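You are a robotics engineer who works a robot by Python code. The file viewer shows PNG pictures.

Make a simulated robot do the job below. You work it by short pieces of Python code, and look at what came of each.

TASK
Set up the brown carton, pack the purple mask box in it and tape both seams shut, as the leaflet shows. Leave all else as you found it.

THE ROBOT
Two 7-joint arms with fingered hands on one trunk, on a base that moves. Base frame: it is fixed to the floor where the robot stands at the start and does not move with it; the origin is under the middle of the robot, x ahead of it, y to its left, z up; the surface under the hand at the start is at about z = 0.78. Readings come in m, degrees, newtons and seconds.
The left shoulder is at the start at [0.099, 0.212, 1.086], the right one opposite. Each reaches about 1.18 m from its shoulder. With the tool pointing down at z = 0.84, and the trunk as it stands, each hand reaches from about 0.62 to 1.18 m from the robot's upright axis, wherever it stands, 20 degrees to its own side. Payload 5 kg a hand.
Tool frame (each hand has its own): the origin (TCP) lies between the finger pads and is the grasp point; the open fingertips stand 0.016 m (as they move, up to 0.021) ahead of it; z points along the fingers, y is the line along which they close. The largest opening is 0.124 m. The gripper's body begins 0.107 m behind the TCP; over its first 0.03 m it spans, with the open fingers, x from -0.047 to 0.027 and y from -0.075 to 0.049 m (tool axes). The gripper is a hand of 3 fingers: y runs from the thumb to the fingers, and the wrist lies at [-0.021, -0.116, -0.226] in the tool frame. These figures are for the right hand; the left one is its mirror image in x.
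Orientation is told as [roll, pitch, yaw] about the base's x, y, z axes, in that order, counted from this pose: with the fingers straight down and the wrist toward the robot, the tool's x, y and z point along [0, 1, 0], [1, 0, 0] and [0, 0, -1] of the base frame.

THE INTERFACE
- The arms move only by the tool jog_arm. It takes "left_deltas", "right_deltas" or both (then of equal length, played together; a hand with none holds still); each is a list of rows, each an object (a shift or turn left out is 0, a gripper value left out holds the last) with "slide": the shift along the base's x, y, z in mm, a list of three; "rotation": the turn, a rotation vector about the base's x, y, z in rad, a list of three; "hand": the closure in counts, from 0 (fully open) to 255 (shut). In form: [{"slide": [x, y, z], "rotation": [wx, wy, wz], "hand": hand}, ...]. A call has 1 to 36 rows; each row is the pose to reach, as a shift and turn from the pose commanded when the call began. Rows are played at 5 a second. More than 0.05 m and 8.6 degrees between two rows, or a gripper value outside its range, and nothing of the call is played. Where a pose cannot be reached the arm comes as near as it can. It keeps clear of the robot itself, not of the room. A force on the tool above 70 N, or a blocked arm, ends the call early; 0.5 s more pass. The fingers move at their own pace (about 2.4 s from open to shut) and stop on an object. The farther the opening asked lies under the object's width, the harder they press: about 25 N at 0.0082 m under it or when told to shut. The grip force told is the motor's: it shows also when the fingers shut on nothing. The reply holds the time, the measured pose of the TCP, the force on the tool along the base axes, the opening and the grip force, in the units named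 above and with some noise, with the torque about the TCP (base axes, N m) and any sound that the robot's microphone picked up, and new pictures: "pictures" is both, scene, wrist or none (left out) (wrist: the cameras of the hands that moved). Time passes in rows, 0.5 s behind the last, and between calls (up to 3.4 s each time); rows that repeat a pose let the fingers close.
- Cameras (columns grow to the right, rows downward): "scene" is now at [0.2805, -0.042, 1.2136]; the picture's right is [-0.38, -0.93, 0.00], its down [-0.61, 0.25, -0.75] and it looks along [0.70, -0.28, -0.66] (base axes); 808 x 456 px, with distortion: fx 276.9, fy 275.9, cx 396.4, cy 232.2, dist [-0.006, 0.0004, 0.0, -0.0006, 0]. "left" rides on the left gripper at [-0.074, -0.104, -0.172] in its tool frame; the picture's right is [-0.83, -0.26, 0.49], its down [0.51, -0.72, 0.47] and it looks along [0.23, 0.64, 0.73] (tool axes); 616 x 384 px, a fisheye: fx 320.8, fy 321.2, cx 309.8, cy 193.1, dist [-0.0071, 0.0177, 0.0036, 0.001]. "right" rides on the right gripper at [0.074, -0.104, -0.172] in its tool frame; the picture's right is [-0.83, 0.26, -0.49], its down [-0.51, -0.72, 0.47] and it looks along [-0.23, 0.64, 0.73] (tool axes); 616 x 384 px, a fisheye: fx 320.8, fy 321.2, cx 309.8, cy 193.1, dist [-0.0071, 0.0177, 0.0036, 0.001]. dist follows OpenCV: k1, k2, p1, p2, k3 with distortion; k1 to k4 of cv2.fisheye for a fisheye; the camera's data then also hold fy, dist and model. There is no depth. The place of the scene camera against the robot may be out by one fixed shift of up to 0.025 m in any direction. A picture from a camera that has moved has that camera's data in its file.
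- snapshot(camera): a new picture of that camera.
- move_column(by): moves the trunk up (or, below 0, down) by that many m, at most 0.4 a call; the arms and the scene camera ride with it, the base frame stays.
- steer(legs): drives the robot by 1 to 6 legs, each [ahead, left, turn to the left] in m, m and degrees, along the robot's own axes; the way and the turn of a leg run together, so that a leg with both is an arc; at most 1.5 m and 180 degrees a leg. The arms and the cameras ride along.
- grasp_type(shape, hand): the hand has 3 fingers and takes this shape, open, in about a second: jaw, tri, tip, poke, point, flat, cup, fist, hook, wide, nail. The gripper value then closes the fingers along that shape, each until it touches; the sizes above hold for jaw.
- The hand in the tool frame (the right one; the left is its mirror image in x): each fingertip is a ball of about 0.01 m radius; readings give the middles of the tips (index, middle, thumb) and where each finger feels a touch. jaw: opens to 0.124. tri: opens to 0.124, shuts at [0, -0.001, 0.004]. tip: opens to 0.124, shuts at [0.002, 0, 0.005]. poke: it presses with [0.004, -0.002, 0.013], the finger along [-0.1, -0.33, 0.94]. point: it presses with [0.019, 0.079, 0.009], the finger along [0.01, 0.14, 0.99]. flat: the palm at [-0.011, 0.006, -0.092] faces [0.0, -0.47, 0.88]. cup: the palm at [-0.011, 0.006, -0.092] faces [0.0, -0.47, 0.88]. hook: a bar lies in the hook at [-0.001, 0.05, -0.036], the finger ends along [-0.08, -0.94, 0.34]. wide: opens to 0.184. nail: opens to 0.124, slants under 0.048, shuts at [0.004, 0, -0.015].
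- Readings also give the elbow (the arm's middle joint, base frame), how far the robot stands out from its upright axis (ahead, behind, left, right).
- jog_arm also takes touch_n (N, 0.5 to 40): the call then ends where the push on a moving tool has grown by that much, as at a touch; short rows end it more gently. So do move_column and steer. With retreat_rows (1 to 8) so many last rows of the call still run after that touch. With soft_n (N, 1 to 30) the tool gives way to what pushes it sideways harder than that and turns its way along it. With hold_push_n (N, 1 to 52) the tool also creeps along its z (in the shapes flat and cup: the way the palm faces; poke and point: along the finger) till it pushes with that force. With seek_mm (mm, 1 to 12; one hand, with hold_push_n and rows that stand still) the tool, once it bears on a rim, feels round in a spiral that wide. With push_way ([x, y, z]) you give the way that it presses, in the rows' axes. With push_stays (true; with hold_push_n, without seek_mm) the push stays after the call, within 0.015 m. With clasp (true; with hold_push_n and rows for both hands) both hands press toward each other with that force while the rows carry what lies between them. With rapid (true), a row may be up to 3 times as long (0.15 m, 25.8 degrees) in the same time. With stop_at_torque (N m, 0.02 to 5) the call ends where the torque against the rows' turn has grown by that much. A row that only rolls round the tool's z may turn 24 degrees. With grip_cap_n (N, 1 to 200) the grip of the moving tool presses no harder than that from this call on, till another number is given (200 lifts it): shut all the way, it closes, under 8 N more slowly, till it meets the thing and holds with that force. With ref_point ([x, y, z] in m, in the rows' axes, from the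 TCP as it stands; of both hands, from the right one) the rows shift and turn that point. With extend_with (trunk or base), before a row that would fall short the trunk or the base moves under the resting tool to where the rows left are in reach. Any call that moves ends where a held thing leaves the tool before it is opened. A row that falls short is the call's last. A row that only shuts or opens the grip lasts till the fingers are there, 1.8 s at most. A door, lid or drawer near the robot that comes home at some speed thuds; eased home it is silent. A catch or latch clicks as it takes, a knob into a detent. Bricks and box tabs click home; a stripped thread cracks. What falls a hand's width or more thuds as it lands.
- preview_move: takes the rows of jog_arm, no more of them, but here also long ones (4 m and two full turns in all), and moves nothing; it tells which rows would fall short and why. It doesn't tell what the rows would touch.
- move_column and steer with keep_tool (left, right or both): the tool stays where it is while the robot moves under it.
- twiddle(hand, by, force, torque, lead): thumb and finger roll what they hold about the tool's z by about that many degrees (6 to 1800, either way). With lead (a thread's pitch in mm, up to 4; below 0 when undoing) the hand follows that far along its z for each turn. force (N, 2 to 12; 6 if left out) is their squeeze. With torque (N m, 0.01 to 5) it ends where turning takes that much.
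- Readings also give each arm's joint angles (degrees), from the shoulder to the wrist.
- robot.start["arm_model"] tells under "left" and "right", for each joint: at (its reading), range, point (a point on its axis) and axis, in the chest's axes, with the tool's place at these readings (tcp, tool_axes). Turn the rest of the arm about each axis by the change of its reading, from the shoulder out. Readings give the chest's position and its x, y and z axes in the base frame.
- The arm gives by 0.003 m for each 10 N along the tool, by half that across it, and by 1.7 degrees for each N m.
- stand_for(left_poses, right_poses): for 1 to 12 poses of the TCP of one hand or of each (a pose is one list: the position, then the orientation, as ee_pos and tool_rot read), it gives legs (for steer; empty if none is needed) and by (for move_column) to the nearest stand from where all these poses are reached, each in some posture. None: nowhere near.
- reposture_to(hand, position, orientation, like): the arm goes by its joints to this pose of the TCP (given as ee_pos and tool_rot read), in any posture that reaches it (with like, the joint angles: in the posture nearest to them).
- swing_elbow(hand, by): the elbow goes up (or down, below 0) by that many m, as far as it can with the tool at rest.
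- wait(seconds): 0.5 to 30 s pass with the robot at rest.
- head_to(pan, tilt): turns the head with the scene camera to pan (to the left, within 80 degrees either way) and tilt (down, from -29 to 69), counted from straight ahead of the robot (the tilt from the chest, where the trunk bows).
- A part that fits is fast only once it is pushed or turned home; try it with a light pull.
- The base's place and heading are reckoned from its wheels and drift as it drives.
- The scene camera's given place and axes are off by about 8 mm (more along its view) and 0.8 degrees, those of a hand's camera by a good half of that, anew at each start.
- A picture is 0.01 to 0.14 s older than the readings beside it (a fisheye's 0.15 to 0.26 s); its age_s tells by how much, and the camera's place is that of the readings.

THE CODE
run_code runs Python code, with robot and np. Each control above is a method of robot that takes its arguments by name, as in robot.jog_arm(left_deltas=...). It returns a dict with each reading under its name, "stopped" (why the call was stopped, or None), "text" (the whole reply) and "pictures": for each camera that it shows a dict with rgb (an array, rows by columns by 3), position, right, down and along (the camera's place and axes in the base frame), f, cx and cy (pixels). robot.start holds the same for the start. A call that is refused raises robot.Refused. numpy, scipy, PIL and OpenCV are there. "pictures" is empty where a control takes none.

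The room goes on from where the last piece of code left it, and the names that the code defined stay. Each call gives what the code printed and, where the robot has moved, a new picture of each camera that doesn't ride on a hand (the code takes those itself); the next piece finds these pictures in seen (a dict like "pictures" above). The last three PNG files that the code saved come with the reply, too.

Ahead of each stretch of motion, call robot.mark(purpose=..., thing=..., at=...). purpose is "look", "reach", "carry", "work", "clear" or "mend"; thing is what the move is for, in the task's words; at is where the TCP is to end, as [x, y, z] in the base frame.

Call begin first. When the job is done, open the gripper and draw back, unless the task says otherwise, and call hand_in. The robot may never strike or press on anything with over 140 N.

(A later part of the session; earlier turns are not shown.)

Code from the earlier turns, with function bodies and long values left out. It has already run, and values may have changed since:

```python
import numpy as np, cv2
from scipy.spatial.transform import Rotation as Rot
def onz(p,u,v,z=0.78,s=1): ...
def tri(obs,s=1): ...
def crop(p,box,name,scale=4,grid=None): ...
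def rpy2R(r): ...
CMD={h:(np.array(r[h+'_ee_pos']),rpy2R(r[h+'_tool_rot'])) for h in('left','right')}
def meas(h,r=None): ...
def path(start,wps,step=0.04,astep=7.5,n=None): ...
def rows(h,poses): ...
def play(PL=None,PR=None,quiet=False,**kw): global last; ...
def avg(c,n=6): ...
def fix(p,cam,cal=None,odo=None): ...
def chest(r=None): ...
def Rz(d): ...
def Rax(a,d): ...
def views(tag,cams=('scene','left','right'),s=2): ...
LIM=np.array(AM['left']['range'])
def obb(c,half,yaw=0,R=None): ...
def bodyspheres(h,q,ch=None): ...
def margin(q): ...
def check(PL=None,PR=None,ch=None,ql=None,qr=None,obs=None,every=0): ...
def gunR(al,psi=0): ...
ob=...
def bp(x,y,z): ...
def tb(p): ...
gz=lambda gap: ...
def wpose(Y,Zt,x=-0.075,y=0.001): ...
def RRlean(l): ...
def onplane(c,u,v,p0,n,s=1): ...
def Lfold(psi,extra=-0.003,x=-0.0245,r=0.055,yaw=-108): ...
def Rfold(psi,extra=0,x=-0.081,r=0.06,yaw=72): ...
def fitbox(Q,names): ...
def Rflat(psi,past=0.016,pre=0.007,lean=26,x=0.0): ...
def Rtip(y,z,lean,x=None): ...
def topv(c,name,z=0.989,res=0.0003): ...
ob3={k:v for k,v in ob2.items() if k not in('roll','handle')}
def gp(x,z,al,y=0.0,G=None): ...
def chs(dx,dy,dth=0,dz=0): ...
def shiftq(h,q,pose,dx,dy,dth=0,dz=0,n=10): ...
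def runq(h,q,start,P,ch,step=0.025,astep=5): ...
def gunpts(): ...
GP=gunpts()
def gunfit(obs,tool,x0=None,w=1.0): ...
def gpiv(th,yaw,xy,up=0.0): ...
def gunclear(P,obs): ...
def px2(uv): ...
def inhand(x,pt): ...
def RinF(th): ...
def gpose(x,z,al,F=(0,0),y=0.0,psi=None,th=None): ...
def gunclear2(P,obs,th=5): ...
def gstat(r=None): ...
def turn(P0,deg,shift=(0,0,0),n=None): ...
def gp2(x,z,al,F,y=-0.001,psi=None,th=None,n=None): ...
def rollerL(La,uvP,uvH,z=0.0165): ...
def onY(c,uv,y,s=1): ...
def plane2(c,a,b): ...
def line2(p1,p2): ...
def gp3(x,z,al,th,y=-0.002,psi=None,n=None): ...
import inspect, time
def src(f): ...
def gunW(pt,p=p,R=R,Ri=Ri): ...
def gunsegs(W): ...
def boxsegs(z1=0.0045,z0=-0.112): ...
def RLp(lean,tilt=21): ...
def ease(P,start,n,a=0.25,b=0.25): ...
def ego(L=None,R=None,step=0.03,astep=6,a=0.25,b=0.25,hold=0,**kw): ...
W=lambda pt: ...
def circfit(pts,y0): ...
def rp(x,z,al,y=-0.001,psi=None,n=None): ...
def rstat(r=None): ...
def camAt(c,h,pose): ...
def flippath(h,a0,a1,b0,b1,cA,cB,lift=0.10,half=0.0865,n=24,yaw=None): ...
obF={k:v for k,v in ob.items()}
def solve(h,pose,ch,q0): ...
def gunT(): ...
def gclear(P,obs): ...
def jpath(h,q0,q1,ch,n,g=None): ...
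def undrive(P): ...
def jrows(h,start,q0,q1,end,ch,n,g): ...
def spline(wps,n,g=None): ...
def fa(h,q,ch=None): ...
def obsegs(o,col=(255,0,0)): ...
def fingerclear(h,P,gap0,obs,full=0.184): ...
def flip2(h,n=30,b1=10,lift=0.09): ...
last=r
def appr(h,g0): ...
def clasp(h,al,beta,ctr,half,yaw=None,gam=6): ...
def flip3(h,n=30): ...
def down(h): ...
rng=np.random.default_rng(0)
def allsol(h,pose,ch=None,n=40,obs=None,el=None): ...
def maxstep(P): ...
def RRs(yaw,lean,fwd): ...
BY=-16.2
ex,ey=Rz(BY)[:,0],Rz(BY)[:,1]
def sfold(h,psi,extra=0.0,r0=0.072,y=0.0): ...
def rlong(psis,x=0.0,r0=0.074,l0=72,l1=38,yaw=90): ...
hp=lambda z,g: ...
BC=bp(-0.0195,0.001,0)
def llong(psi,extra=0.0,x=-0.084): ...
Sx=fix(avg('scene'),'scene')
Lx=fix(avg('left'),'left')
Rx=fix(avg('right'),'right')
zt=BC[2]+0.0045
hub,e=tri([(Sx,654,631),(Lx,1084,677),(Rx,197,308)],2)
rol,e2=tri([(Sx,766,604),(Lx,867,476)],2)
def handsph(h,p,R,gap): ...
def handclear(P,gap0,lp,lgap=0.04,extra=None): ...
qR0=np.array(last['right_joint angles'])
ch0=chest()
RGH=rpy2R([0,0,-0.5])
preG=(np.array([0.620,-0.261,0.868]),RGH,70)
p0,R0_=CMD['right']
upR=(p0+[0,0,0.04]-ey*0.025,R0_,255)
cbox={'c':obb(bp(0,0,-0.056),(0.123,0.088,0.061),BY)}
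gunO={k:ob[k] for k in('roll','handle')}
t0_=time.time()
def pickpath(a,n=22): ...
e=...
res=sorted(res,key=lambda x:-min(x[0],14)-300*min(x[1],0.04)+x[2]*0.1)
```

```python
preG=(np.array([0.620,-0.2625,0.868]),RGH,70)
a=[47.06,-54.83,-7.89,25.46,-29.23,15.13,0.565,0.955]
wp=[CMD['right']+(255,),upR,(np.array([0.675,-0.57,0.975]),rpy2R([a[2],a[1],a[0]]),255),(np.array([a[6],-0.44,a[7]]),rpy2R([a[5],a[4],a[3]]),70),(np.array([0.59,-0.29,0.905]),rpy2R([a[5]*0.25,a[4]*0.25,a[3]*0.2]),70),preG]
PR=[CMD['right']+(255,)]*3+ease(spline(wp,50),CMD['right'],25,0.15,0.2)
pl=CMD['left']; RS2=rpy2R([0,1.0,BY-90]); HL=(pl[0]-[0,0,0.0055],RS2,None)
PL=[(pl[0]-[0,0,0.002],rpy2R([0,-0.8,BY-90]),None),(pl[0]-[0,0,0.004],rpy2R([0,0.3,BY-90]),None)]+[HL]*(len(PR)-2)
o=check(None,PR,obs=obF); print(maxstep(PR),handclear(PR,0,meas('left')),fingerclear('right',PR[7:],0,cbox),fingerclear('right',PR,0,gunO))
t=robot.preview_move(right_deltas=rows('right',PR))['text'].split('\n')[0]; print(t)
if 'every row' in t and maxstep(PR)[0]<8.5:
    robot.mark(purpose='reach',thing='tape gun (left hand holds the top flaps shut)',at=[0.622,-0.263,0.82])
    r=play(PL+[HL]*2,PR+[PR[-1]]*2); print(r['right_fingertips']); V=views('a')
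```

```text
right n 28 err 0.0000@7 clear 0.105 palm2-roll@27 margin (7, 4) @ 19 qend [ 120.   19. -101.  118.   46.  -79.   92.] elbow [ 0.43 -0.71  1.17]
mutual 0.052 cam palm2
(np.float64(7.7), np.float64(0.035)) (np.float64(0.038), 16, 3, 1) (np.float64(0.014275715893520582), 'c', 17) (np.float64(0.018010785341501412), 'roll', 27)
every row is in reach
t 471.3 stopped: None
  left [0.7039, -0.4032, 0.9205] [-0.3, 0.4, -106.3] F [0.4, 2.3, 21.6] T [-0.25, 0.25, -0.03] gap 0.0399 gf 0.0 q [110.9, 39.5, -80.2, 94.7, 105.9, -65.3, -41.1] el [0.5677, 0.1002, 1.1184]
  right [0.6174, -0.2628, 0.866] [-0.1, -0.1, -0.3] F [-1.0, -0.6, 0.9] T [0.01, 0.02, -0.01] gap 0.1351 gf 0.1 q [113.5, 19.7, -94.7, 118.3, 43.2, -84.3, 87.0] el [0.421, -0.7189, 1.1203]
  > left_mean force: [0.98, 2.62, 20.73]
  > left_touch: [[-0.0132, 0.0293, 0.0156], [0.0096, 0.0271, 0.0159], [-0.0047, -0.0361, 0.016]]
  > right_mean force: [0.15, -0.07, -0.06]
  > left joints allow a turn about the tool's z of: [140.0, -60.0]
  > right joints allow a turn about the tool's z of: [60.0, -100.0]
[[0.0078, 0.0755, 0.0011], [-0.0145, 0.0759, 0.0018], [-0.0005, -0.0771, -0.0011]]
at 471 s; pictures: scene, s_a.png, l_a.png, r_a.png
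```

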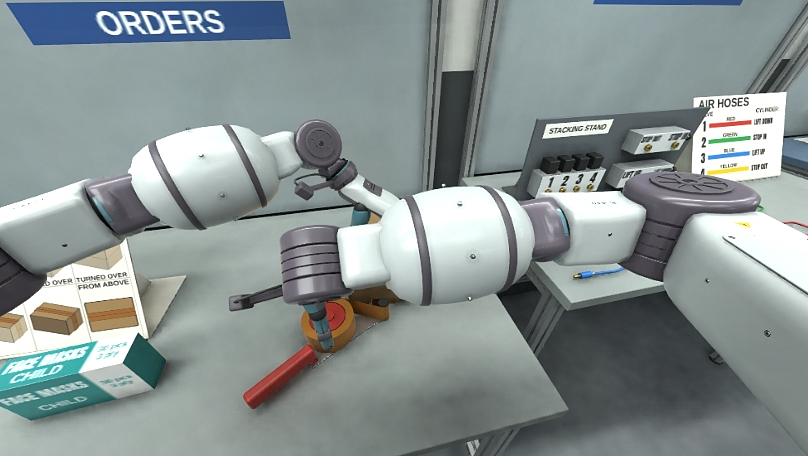

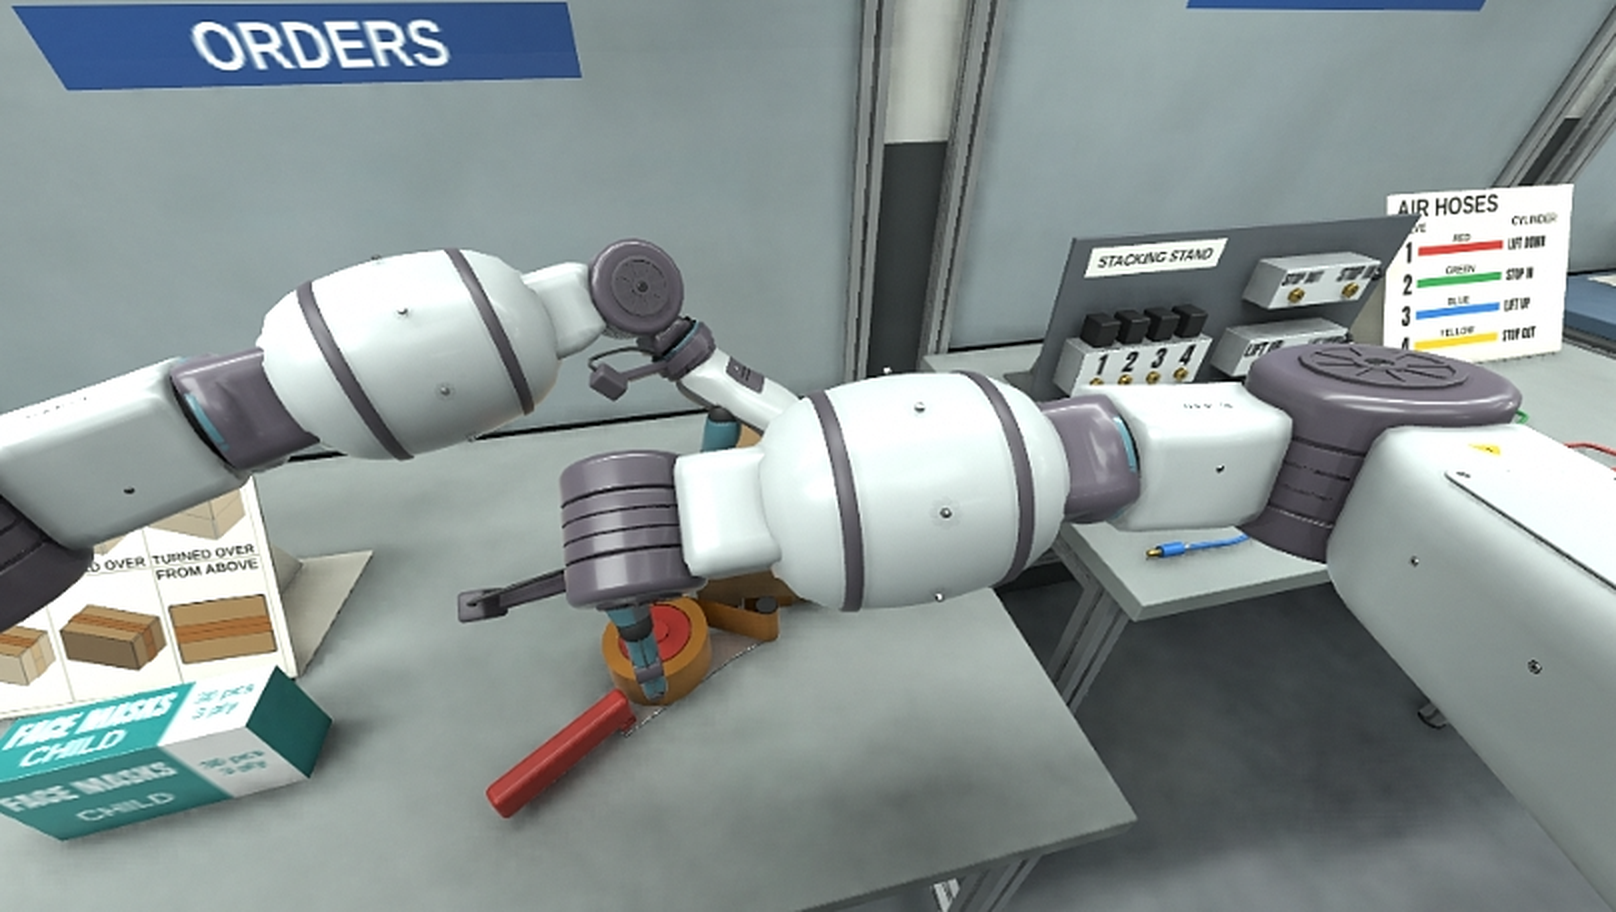

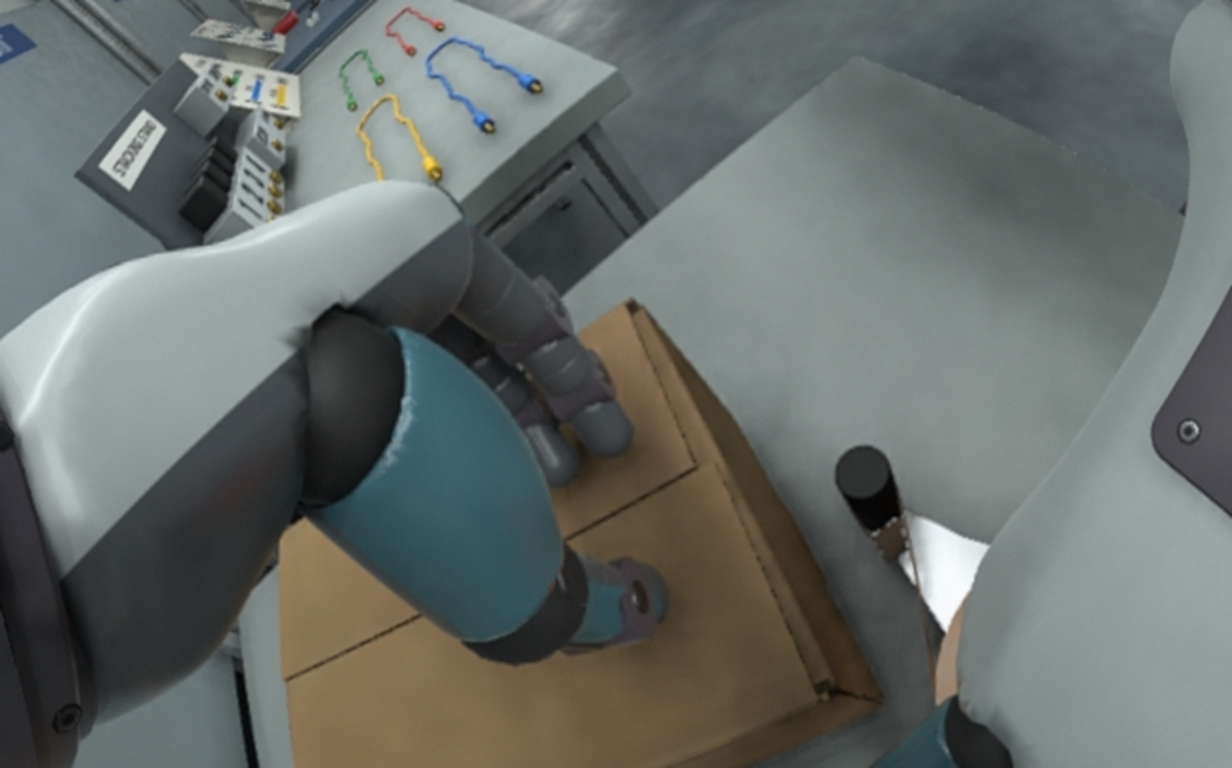

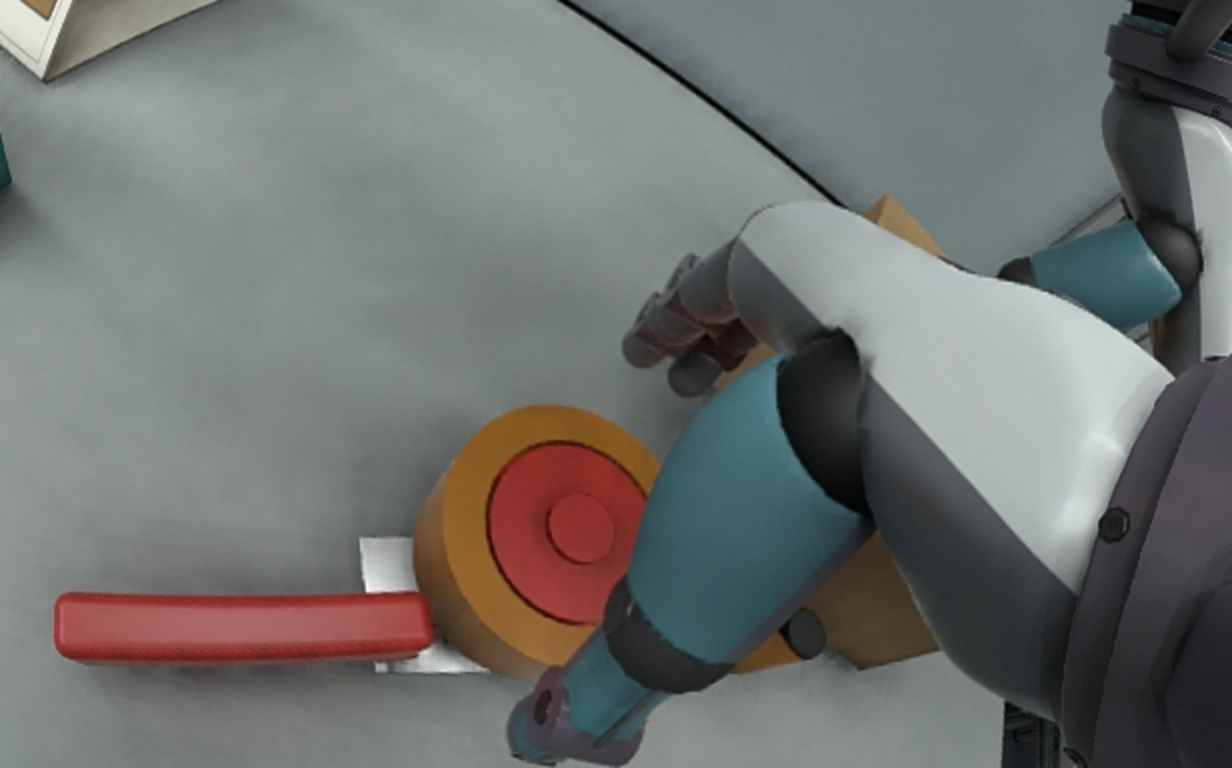

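```python
Rx=V['right']; hub=onz(Rx,582,528,z=0.8392,s=2); rol=onz(Rx,803,633,z=0.8375,s=2); print(hub.round(4),rol.round(4),np.linalg.norm((hub-rol)[:2]))
yg=np.degrees(np.arctan2(*(rol-hub)[:2]*[1,-1])); print('roller bearing',yg)
RGH=rpy2R([0,0,yg-1.5]); PGH=np.r_[hub[:2],0.8195]+RGH[:,0]*0.002+RGH[:,1]*0.0005
# my commanded pose runs about 2.6 mm ahead of the measured one in x
off=CMD['right'][0]-meas('right')[0]; print('off',off.round(4)); PGH_c=PGH+off*[0.7,0.7,0.5]
robot.mark(purpose='reach',thing='tape gun (grip it by the roll)',at=[float(x) for x in PGH])
PR=ease(path(CMD['right'],[(PGH_c+[0,0,0.025],RGH,70),(PGH_c,RGH,75)],0.012,3),CMD['right'],6,0.2,0.4)+[(PGH_c,RGH,255)]*4
r=play(None,PR); print(r['right_fingertips']); V=views('a',('right',))
```

```text
[ 0.6219 -0.2625  0.8392] [ 0.6236 -0.382   0.8375] 0.11954527621858475
roller bearing 0.8248656320698678
off [0.0026 0.0003 0.002 ]
t 474.7 stopped: None
  right [0.6241, -0.2601, 0.8195] [-0.1, -0.2, -0.3] F [2.0, 0.0, 2.4] T [0.04, -0.13, 0.0] gap 0.1165 gf 25.3 q [109.9, 19.1, -97.2, 115.9, 38.6, -81.9, 87.4] el [0.4192, -0.7115, 1.0893]
  > left_mean force: [0.83, 3.43, 20.85]
  > left_touch: [[-0.0121, 0.0311, 0.0168], -, [-0.0045, -0.0361, 0.0162]]
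  > right_mean force: [0.79, -0.08, 1.04]
  > right_touch: [[0.008, 0.0486, -0.0137], [-0.013, 0.0501, 0.0055], [0.0023, -0.0565, -0.0151]]
  > right joints allow a turn about the tool's z of: [90.0, -80.0]
[[0.008, 0.0637, 0.0066], [-0.0154, 0.056, 0.0053], [0.0002, -0.068, 0.0033]]
at 475 s; pictures: scene, r_a.png
```

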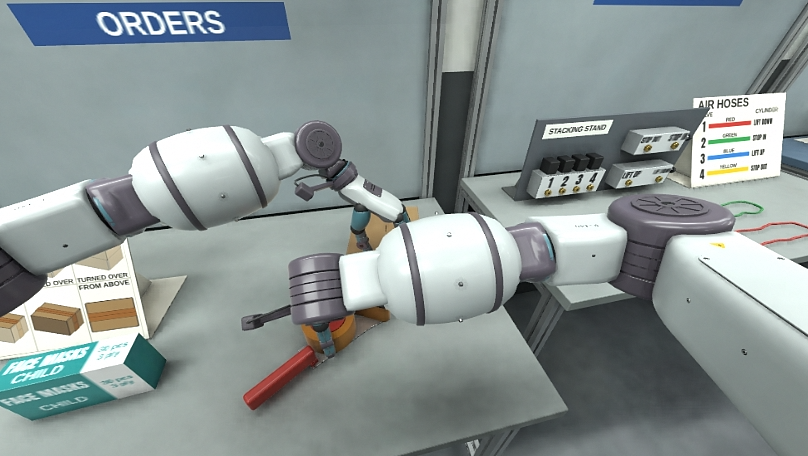

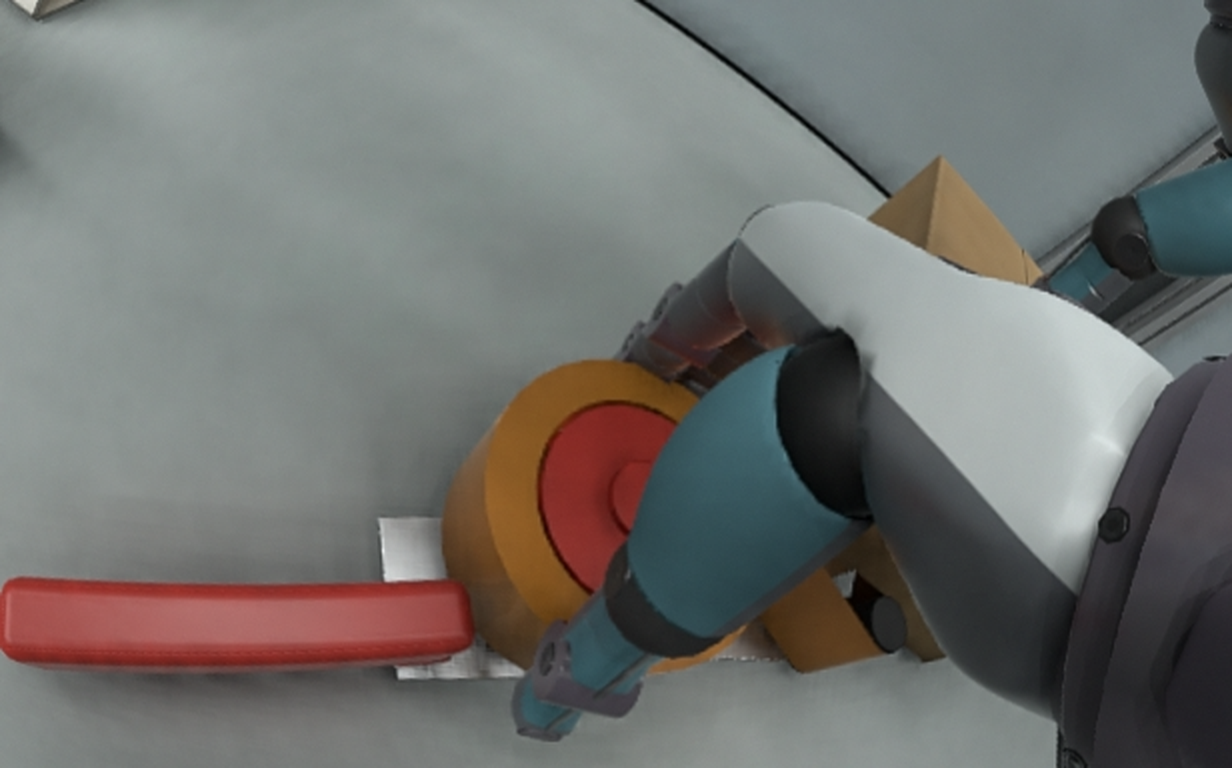

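```python
import inspect
V=views('a')
```

```text
at 475 s; pictures: s_a.png, l_a.png, r_a.png
```

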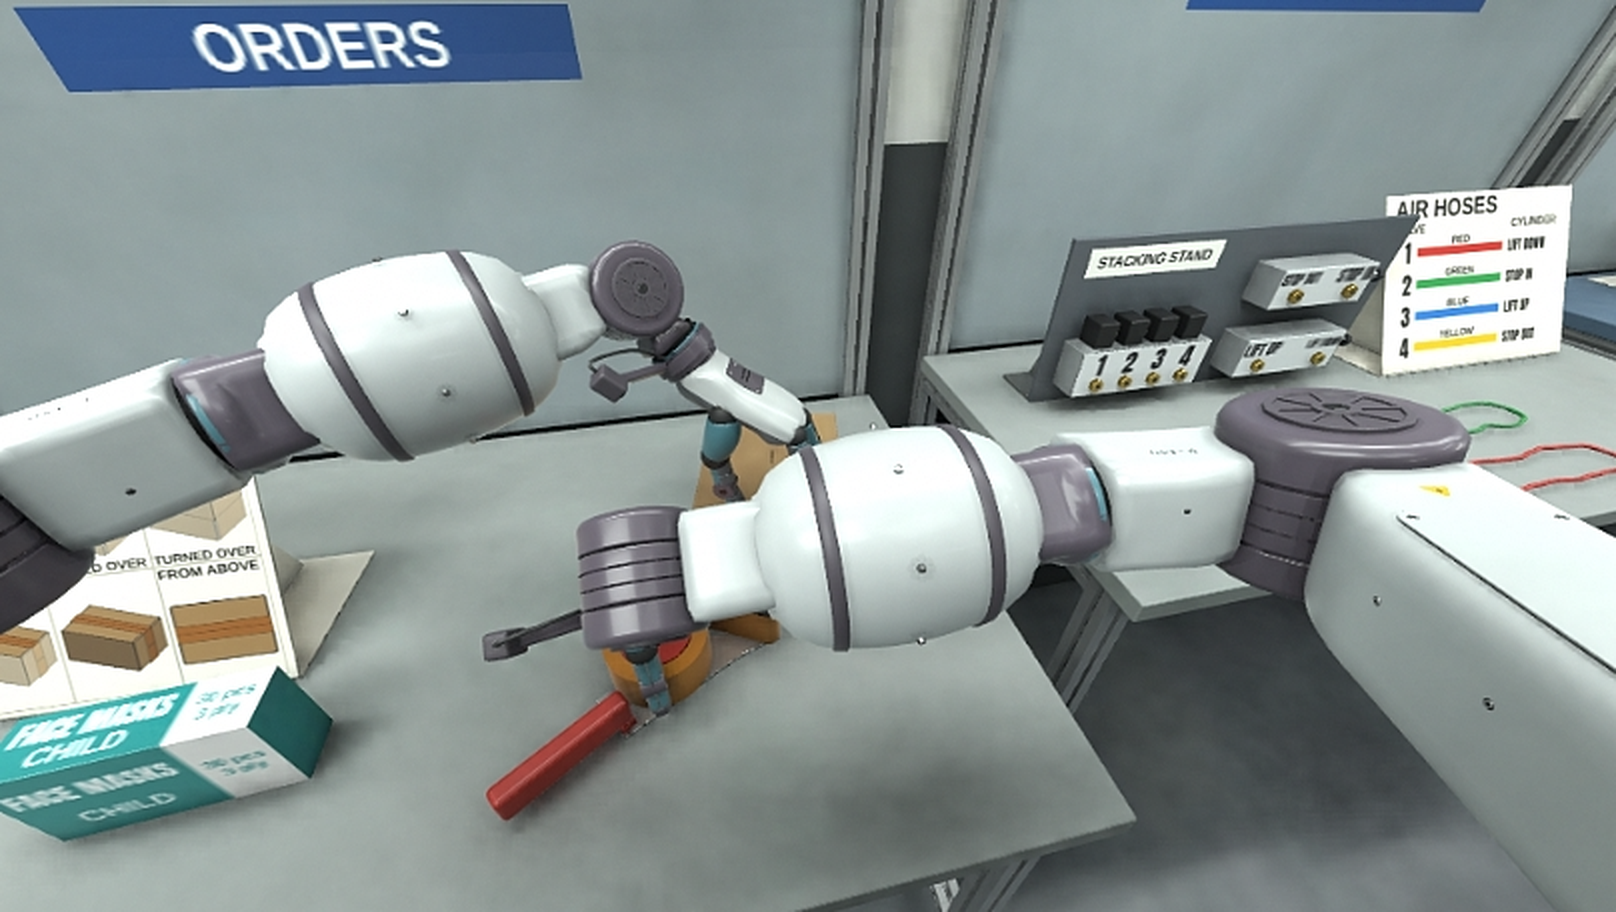

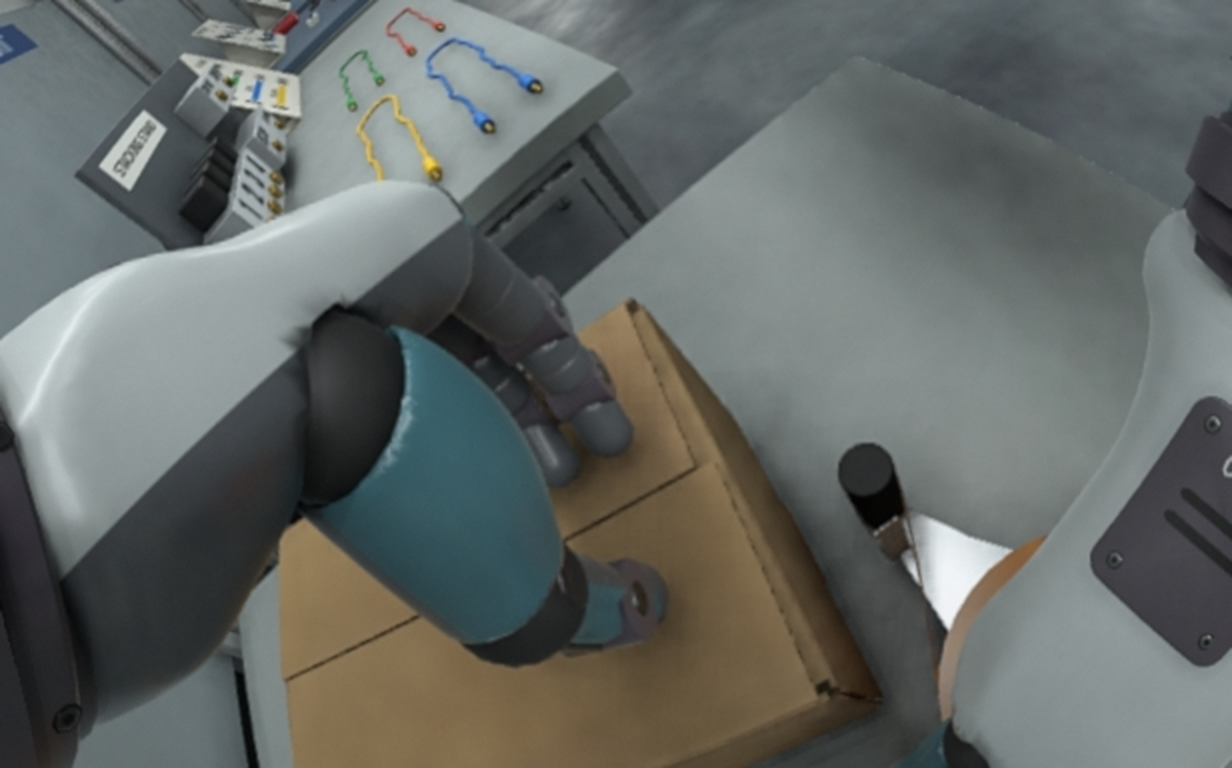

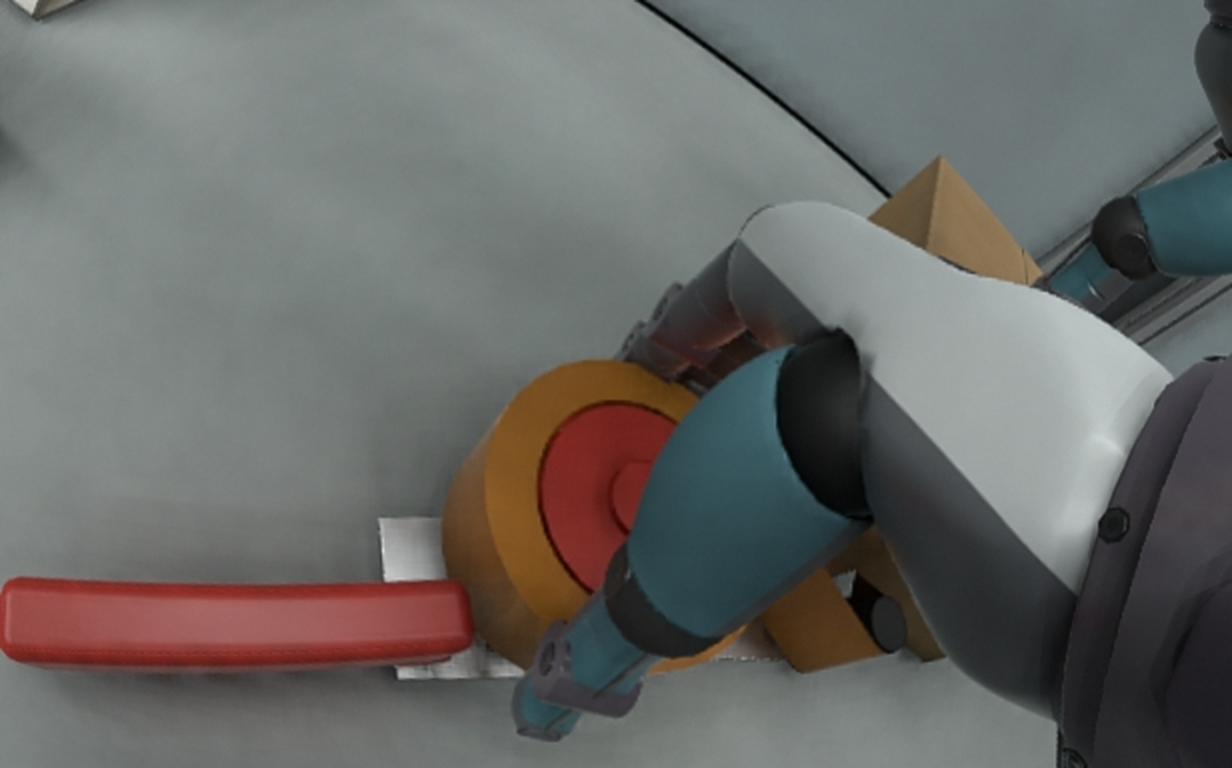

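```python
p,R=meas('right')
X,e=tri([(V['left'],867,467),(V['right'],888,624)],2); print(X.round(4),e,(R.T@(X-p)).round(4))
X2=onplane(V['right'],888,624,p+R@[0,0,-0.017],R[:,2],2); print(X2.round(4),(R.T@(X2-p)).round(4))
for n in ['ob','obF','ob2','ob3','cbox','gunO']:
    o=globals()[n]; print(n, list(o.keys()) if isinstance(o,dict) else o)
print(GP.round(3)); print(gunT().round(3))
print(LIM); print(last['text'])
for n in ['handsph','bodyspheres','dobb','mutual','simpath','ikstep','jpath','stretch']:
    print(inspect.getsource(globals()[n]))
```

```text
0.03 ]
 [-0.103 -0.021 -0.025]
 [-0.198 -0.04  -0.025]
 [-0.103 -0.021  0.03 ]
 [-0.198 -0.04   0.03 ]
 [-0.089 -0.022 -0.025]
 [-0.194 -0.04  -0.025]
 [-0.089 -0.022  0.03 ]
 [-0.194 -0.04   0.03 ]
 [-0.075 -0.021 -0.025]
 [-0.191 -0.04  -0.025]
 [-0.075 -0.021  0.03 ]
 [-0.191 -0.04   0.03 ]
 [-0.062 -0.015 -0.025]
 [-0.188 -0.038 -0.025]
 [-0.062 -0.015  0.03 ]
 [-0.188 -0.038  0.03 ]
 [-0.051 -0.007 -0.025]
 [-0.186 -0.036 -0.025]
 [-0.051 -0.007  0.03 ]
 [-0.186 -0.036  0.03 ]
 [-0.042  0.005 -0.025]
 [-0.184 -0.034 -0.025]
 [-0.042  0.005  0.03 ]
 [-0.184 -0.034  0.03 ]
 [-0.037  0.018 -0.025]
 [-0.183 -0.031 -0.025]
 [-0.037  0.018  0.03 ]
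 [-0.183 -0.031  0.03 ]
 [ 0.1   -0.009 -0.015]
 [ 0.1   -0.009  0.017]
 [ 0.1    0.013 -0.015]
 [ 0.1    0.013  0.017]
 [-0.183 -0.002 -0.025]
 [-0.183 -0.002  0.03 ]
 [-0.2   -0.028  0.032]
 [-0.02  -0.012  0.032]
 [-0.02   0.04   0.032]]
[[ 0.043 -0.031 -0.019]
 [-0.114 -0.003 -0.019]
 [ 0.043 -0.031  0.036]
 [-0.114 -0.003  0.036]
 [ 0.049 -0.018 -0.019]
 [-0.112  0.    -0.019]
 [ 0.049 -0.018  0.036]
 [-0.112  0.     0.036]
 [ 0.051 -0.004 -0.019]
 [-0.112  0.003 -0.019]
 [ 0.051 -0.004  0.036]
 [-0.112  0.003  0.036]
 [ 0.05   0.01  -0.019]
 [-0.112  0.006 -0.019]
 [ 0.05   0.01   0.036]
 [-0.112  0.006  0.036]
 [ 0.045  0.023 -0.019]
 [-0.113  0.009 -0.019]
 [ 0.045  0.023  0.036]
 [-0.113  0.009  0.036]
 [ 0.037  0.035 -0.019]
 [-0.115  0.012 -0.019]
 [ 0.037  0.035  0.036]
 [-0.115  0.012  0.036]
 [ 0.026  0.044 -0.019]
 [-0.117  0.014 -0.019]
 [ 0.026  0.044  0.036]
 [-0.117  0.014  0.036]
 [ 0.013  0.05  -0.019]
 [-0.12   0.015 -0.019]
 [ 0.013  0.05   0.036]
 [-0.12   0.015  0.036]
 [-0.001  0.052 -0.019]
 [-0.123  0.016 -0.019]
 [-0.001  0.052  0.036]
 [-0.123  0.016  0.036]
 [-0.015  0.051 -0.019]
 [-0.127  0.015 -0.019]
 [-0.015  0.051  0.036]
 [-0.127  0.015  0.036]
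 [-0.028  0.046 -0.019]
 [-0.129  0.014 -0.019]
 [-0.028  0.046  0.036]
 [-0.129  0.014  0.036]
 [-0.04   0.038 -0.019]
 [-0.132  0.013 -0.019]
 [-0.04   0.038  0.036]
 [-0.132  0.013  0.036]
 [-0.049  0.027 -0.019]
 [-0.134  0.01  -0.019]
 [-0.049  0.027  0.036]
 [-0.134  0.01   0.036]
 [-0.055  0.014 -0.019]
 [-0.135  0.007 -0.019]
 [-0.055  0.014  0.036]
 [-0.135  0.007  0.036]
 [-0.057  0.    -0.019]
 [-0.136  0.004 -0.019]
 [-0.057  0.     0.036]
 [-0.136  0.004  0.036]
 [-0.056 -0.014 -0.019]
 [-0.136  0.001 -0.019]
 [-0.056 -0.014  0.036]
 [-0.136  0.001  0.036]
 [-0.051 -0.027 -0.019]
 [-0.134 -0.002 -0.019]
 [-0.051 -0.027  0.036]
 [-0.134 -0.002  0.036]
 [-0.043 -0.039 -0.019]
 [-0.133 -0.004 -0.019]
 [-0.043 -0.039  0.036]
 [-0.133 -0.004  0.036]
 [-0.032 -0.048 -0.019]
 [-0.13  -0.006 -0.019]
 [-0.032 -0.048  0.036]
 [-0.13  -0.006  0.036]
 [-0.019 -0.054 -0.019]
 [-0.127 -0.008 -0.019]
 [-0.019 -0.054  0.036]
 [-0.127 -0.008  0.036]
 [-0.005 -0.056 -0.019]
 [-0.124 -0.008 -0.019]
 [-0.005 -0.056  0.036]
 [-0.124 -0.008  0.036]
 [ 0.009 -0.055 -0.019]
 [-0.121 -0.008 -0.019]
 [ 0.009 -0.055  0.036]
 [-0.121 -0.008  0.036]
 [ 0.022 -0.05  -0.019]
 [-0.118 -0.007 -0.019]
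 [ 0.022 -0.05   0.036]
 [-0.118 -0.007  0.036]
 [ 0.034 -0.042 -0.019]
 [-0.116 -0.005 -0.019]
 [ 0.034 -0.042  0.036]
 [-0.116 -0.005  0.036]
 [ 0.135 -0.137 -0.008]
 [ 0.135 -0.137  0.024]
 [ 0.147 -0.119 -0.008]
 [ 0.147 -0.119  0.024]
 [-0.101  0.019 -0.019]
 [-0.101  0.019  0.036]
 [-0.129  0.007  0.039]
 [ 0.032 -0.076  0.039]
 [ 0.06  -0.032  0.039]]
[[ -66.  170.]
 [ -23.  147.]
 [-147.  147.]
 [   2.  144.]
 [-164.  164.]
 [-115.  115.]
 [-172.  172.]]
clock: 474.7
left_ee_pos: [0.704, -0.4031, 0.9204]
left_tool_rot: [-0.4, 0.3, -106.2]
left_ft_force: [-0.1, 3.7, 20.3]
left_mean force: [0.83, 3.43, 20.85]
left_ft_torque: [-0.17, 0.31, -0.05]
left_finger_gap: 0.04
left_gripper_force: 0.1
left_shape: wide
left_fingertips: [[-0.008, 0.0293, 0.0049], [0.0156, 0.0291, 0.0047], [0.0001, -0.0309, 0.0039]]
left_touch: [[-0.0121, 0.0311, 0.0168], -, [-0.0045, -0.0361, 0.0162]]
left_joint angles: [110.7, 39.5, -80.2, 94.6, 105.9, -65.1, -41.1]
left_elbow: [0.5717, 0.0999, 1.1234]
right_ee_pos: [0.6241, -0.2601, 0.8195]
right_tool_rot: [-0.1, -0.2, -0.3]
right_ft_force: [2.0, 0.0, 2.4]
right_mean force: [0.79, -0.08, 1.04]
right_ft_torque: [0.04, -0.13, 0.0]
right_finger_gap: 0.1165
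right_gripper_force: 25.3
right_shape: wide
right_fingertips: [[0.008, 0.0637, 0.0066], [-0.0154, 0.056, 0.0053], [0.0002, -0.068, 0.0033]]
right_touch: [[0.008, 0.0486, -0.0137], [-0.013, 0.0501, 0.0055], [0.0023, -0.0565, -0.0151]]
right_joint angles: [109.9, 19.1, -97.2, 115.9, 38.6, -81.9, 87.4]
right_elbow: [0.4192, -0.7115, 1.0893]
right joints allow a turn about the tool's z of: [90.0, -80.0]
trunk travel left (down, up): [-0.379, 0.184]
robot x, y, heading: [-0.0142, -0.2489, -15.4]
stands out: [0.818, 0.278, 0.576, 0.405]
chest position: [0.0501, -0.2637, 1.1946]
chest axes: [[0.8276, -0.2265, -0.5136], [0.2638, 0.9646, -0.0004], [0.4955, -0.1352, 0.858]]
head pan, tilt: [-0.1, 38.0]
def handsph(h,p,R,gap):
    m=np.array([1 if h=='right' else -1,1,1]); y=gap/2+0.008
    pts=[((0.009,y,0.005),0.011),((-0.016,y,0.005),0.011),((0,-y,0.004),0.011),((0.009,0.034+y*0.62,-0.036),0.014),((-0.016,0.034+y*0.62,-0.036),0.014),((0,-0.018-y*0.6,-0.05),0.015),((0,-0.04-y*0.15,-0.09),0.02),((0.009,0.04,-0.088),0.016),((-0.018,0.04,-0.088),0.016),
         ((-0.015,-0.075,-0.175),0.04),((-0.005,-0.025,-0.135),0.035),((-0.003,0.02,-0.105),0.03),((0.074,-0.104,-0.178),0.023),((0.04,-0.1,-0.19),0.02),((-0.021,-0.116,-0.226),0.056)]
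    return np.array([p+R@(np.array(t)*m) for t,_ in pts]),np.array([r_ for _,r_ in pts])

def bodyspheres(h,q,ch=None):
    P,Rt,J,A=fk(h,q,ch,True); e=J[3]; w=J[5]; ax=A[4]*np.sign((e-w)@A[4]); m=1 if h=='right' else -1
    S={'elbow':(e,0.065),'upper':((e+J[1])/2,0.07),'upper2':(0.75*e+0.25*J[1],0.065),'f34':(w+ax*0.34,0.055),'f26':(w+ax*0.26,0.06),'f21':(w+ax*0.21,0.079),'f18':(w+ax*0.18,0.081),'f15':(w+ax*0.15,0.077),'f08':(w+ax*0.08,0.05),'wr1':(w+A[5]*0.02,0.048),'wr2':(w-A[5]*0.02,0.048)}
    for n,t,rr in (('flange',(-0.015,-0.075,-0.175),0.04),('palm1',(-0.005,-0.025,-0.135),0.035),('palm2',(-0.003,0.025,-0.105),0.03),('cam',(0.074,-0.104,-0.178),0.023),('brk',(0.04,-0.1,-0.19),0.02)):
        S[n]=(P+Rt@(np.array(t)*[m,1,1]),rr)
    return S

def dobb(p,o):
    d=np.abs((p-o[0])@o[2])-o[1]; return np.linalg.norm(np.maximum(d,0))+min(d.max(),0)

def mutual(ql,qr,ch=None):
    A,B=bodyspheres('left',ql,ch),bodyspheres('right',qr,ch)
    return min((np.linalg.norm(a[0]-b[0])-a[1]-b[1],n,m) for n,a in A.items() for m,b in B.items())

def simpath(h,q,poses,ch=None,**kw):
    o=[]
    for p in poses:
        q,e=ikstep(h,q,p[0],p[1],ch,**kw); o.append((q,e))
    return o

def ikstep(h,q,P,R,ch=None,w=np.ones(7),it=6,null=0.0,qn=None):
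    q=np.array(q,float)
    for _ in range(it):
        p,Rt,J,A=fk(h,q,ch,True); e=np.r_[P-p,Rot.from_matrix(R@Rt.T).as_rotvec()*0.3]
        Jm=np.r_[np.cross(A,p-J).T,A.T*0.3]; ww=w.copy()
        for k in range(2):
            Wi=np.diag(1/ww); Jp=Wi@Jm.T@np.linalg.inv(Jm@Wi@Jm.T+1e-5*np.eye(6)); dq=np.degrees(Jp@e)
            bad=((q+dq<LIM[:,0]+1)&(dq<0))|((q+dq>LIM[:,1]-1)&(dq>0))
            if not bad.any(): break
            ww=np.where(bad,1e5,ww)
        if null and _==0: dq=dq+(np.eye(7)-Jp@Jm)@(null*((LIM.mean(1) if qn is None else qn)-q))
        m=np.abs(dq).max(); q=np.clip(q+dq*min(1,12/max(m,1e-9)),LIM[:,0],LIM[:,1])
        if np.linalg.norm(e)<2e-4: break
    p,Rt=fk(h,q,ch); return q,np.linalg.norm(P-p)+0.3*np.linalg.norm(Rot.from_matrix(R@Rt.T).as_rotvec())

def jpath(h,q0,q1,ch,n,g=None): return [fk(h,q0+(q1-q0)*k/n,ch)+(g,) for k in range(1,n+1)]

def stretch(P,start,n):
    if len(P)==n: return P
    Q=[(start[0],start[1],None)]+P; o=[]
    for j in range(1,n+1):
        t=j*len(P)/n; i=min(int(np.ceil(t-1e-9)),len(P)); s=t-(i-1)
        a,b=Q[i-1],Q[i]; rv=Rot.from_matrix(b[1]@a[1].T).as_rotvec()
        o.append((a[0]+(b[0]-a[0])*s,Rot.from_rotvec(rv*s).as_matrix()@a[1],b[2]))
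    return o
at 475 s; pictures: none, as the robot has not moved
```

```python
print(X.round(4),e,(R.T@(X-p)).round(4)); print(X2.round(4),(R.T@(X2-p)).round(4))
for n in ['ob','obF','ob2','ob3','cbox','gunO']:
    o=globals()[n]; print(n, list(o.keys()) if isinstance(o,dict) else o)
print({k:(np.round(v[0],3),np.round(v[1],3)) for k,v in ob3.items()})
print(tb(p), tb(X), HL, BC, BY, ex, ey)
```

```text
[ 0.6235 -0.386   0.8371] [0.0005, 0.0005] [-0.126   0.0001 -0.0173]
[ 0.6239 -0.3859  0.8367] [-0.1258  0.0006 -0.017 ]
ob ['table', 'wall', 'teal', 'leaf', 'roll', 'handle', 'table2', 'stand2']
obF ['table', 'wall', 'teal', 'leaf', 'roll', 'handle', 'table2', 'stand2']
ob2 ['table', 'wall', 'teal', 'leaf', 'roll', 'handle', 'table2', 'stand2', 'carton']
ob3 ['table', 'wall', 'teal', 'leaf', 'table2', 'stand2', 'carton']
cbox ['c']
gunO ['roll', 'handle']
{'table': (array([0.755, 0.03 , 0.755]), array([0.385, 0.71 , 0.025])), 'wall': (array([1.19, 0.  , 1.2 ]), array([0.02, 0.75, 0.6 ])), 'teal': (array([0.619, 0.166, 0.829]), array([0.03 , 0.095, 0.049])), 'leaf': (array([0.805, 0.32 , 0.91 ]), array([0.005, 0.215, 0.15 ])), 'table2': (array([ 0.88 , -1.55 ,  0.755]), array([0.35 , 0.66 , 0.025])), 'stand2': (array([ 1.03, -1.3 ,  0.92]), array([0.1 , 0.3 , 0.14])), 'carton': (array([ 0.822, -0.429,  0.885]), array([0.123, 0.088, 0.105]))}
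[-0.2017  0.1198 -0.078 ] [-0.1671 -0.0013 -0.0604] (array([ 0.7056, -0.4014,  0.909 ]), array([[ 0.9603, -0.2789,  0.0049],
       [-0.279 , -0.9601,  0.0168],
       [-0.    , -0.0175, -0.9998]]), None) [ 0.7844 -0.4314  0.8975] -16.2 [ 0.9603 -0.279  -0.    ] [0.279  0.9603 0.    ]
at 475 s; pictures: none, as the robot has not moved
```

```python
GR={'roller':np.array([-0.1255,0.0,0.0105]),'delta':31.6}
obT={k:v for k,v in ob3.items() if k!='carton'}; obT['wall']=(np.array([1.13,0.,1.2]),np.array([0.02,0.75,0.6]),np.eye(3))
print(cbox)
obC=dict(obT); obC['carton']=(bp(0,0,-0.056),np.array([0.122,0.088,0.0615]),Rz(BY))
def mid(f,a,yaw): # f: 0 hand down .. 90 hand sideways ; a: gun pitch
    return Rz(yaw)@Rax([1,0,0],f-90)@gunR(a,0)
S=CMD['right']; print(np.degrees(Rot.from_matrix(mid(0,90,0)@S[1].T).magnitude()))
END=rp(0.143,-0.055,110,psi=BY+2)
def mk(w2,w3,w4,w5,n=33):
    W=[S,(bp(-0.215,0.112,-0.040),mid(5,90,-1)),(bp(*w2[:3]),mid(*w2[3:])),(bp(*w3[:3]),mid(*w3[3:])),(bp(*w4[:3]),mid(*w4[3:])),(bp(*w5[:3]),mid(*w5[3:])),(rp(0.152,-0.005,110,psi=BY+2)[0],END[1]),END[:2]]
    return ease(spline(W,80),S,n,0.15,0.15)
P=mk((-0.255,-0.01,0.06,32,92,-6),(-0.17,-0.16,0.13,66,100,-12),(0.02,-0.14,0.16,86,116,-15),(0.19,-0.05,0.145,90,136,-14.2))
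print(maxstep([S]+P)); print(gclear(P[3:-4],obC),gclear(P,{'c':obC['carton']}),gclear(P,{'w':obT['wall']})); print(handclear(P,0.117,meas('left'),0.04,gunT())); print(fingerclear('right',[(a,b,None) for a,b,_ in P],0.117,obC))
o=check(PR=P,obs=obC,every=3)
```

```text
{'c': (array([ 0.7844, -0.4314,  0.8415]), array([0.123, 0.088, 0.061]), array([[ 0.9603,  0.279 ,  0.    ],
       [-0.279 ,  0.9603, -0.    ],
       [-0.    ,  0.    ,  1.    ]]))}
0.6751343679301357
(np.float64(6.5), np.float64(0.037))
(np.float64(0.015936608991728624), 'carton', 24) (np.float64(0.010901091403844293), 'c', 32) (np.float64(0.030423089506016927), 'w', 29)
(np.float64(0.054), 8, 7, 3)
(np.float64(0.01587843185951704), 'carton', 3)
right n 33 err 0.0000@29 clear 0.040 palm2-carton@0 margin (5, 4) @ 8 qend [104.  12. -69.  27. 127. -54.  58.] elbow [ 0.44 -0.66  1.06]
    0 [110.  20. -97. 116.  39. -82.  88.] 0.040 palm2-carton
    3 [111.  25. -92. 122.  42. -80.  90.] 0.072 palm2-carton
    6 [108.  41. -84. 134.  46. -71.  95.] 0.128 palm2-carton
    9 [103.  62. -77. 139.  53. -50.  96.] 0.152 palm2-carton
    12 [101.  74. -76. 132.  72. -29.  87.] 0.190 palm2-carton
    15 [ 99.  71. -75. 119.  98. -21.  73.] 0.212 palm2-carton
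    18 [ 99.  61. -71. 104. 111. -24.  71.] 0.197 palm2-carton
    21 [103.  48. -71.  88. 117. -32.  75.] 0.167 palm2-carton
    24 [107.  35. -72.  67. 121. -42.  75.] 0.137 palm2-carton
    27 [108.  17. -70.  37. 125. -53.  66.] 0.083 palm2-wall
    30 [106.  11. -69.  26. 127. -55.  59.] 0.075 palm2-wall
mutual 0.063 cam palm2
at 475 s; pictures: none, as the robot has not moved
```

```python
END=rp(0.146,-0.056,108,psi=BY+2)
def mk(w2,w3,w4,w5,n=32):
    W=[S,(bp(-0.215,0.112,-0.040),mid(5,90,-1)),(bp(*w2[:3]),mid(*w2[3:])),(bp(*w3[:3]),mid(*w3[3:])),(bp(*w4[:3]),mid(*w4[3:])),(bp(*w5[:3]),mid(*w5[3:])),(rp(0.155,-0.005,108,psi=BY+2)[0],END[1]),END[:2]]
    return ease(spline(W,80),S,n,0.15,0.15)
P=mk((-0.25,-0.01,0.055,32,92,-6),(-0.16,-0.16,0.13,66,100,-12),(0.03,-0.14,0.175,86,116,-15),(0.195,-0.05,0.155,90,135,-14.2))
print(maxstep([S]+P)); print(gclear(P[3:-4],obC),gclear(P,{'c':obC['carton']}),gclear(P,{'w':obT['wall']})); print(handclear(P,0.117,meas('left'),0.04,gunT())); print(fingerclear('right',[(a,b,None) for a,b,_ in P],0.117,obC))
print([round(gclear([x],{'c':obC['carton']})[0],3) for x in P])
o=check(PR=P,obs=obC)
print(robot.preview_move(right_deltas=rows('right',P))['text'])
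```

```text
(np.float64(6.8), np.float64(0.037))
(np.float64(0.021037716634504346), 'carton', 23) (np.float64(0.013901866213034964), 'c', 31) (np.float64(0.03004394113406918), 'w', 28)
(np.float64(0.047), 8, 7, 3)
(np.float64(0.016254456004562698), 'carton', 3)
[np.float64(0.033), np.float64(0.036), np.float64(0.04), np.float64(0.048), np.float64(0.058), np.float64(0.07), np.float64(0.077), np.float64(0.08), np.float64(0.08), np.float64(0.078), np.float64(0.073), np.float64(0.074), np.float64(0.081), np.float64(0.089), np.float64(0.085), np.float64(0.078), np.float64(0.068), np.float64(0.06), np.float64(0.052), np.float64(0.05), np.float64(0.055), np.float64(0.06), np.float64(0.061), np.float64(0.058), np.float64(0.049), np.float64(0.033), np.float64(0.021), np.float64(0.022), np.float64(0.022), np.float64(0.018), np.float64(0.015), np.float64(0.014)]
right n 32 err 0.0000@30 clear 0.041 palm2-carton@0 margin (6, 4) @ 8 qend [104.  12. -68.  28. 127. -53.  57.] elbow [ 0.43 -0.66  1.06]
mutual 0.064 cam palm2
every row is in reach
right fingertips at the last pose, as now bent (base frame): [[1.06, -0.513, 0.877], [1.037, -0.508, 0.867], [0.971, -0.493, 0.972]]
at 475 s; pictures: scene
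```

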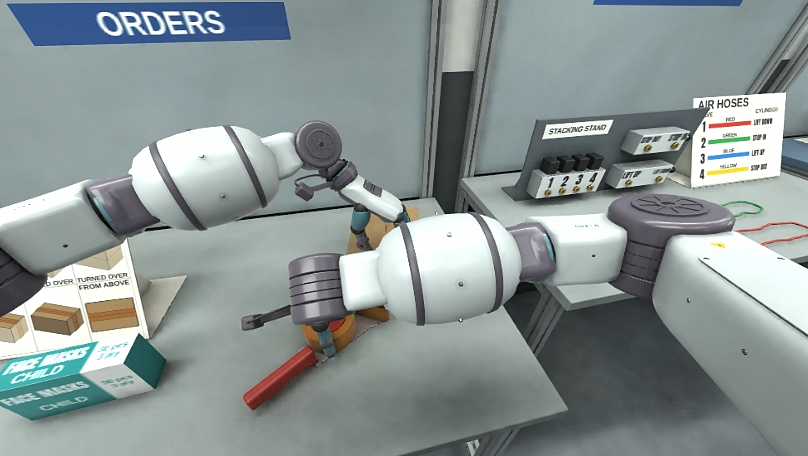

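```python
for u,v in [(500,436),(650,420),(820,400),(850,396),(870,397)]: print(onz(V['scene'],u,v,0.78,2).round(3))
for u,v in [(645,5),(770,95),(885,193)]: print(onz(V['right'],u,v,0.78,2).round(3))
crop(V['scene'],(300,150,480,260),'c.png',7,20)
```

```text
[ 1.158 -0.029  0.78 ]
[ 1.136 -0.287  0.78 ]
[ 1.115 -0.606  0.78 ]
[ 1.113 -0.667  0.78 ]
[ 1.099 -0.702  0.78 ]
[ 1.164 -0.157  0.78 ]
[ 1.158 -0.314  0.78 ]
[ 1.148 -0.478  0.78 ]
at 475 s; pictures: c.png
```

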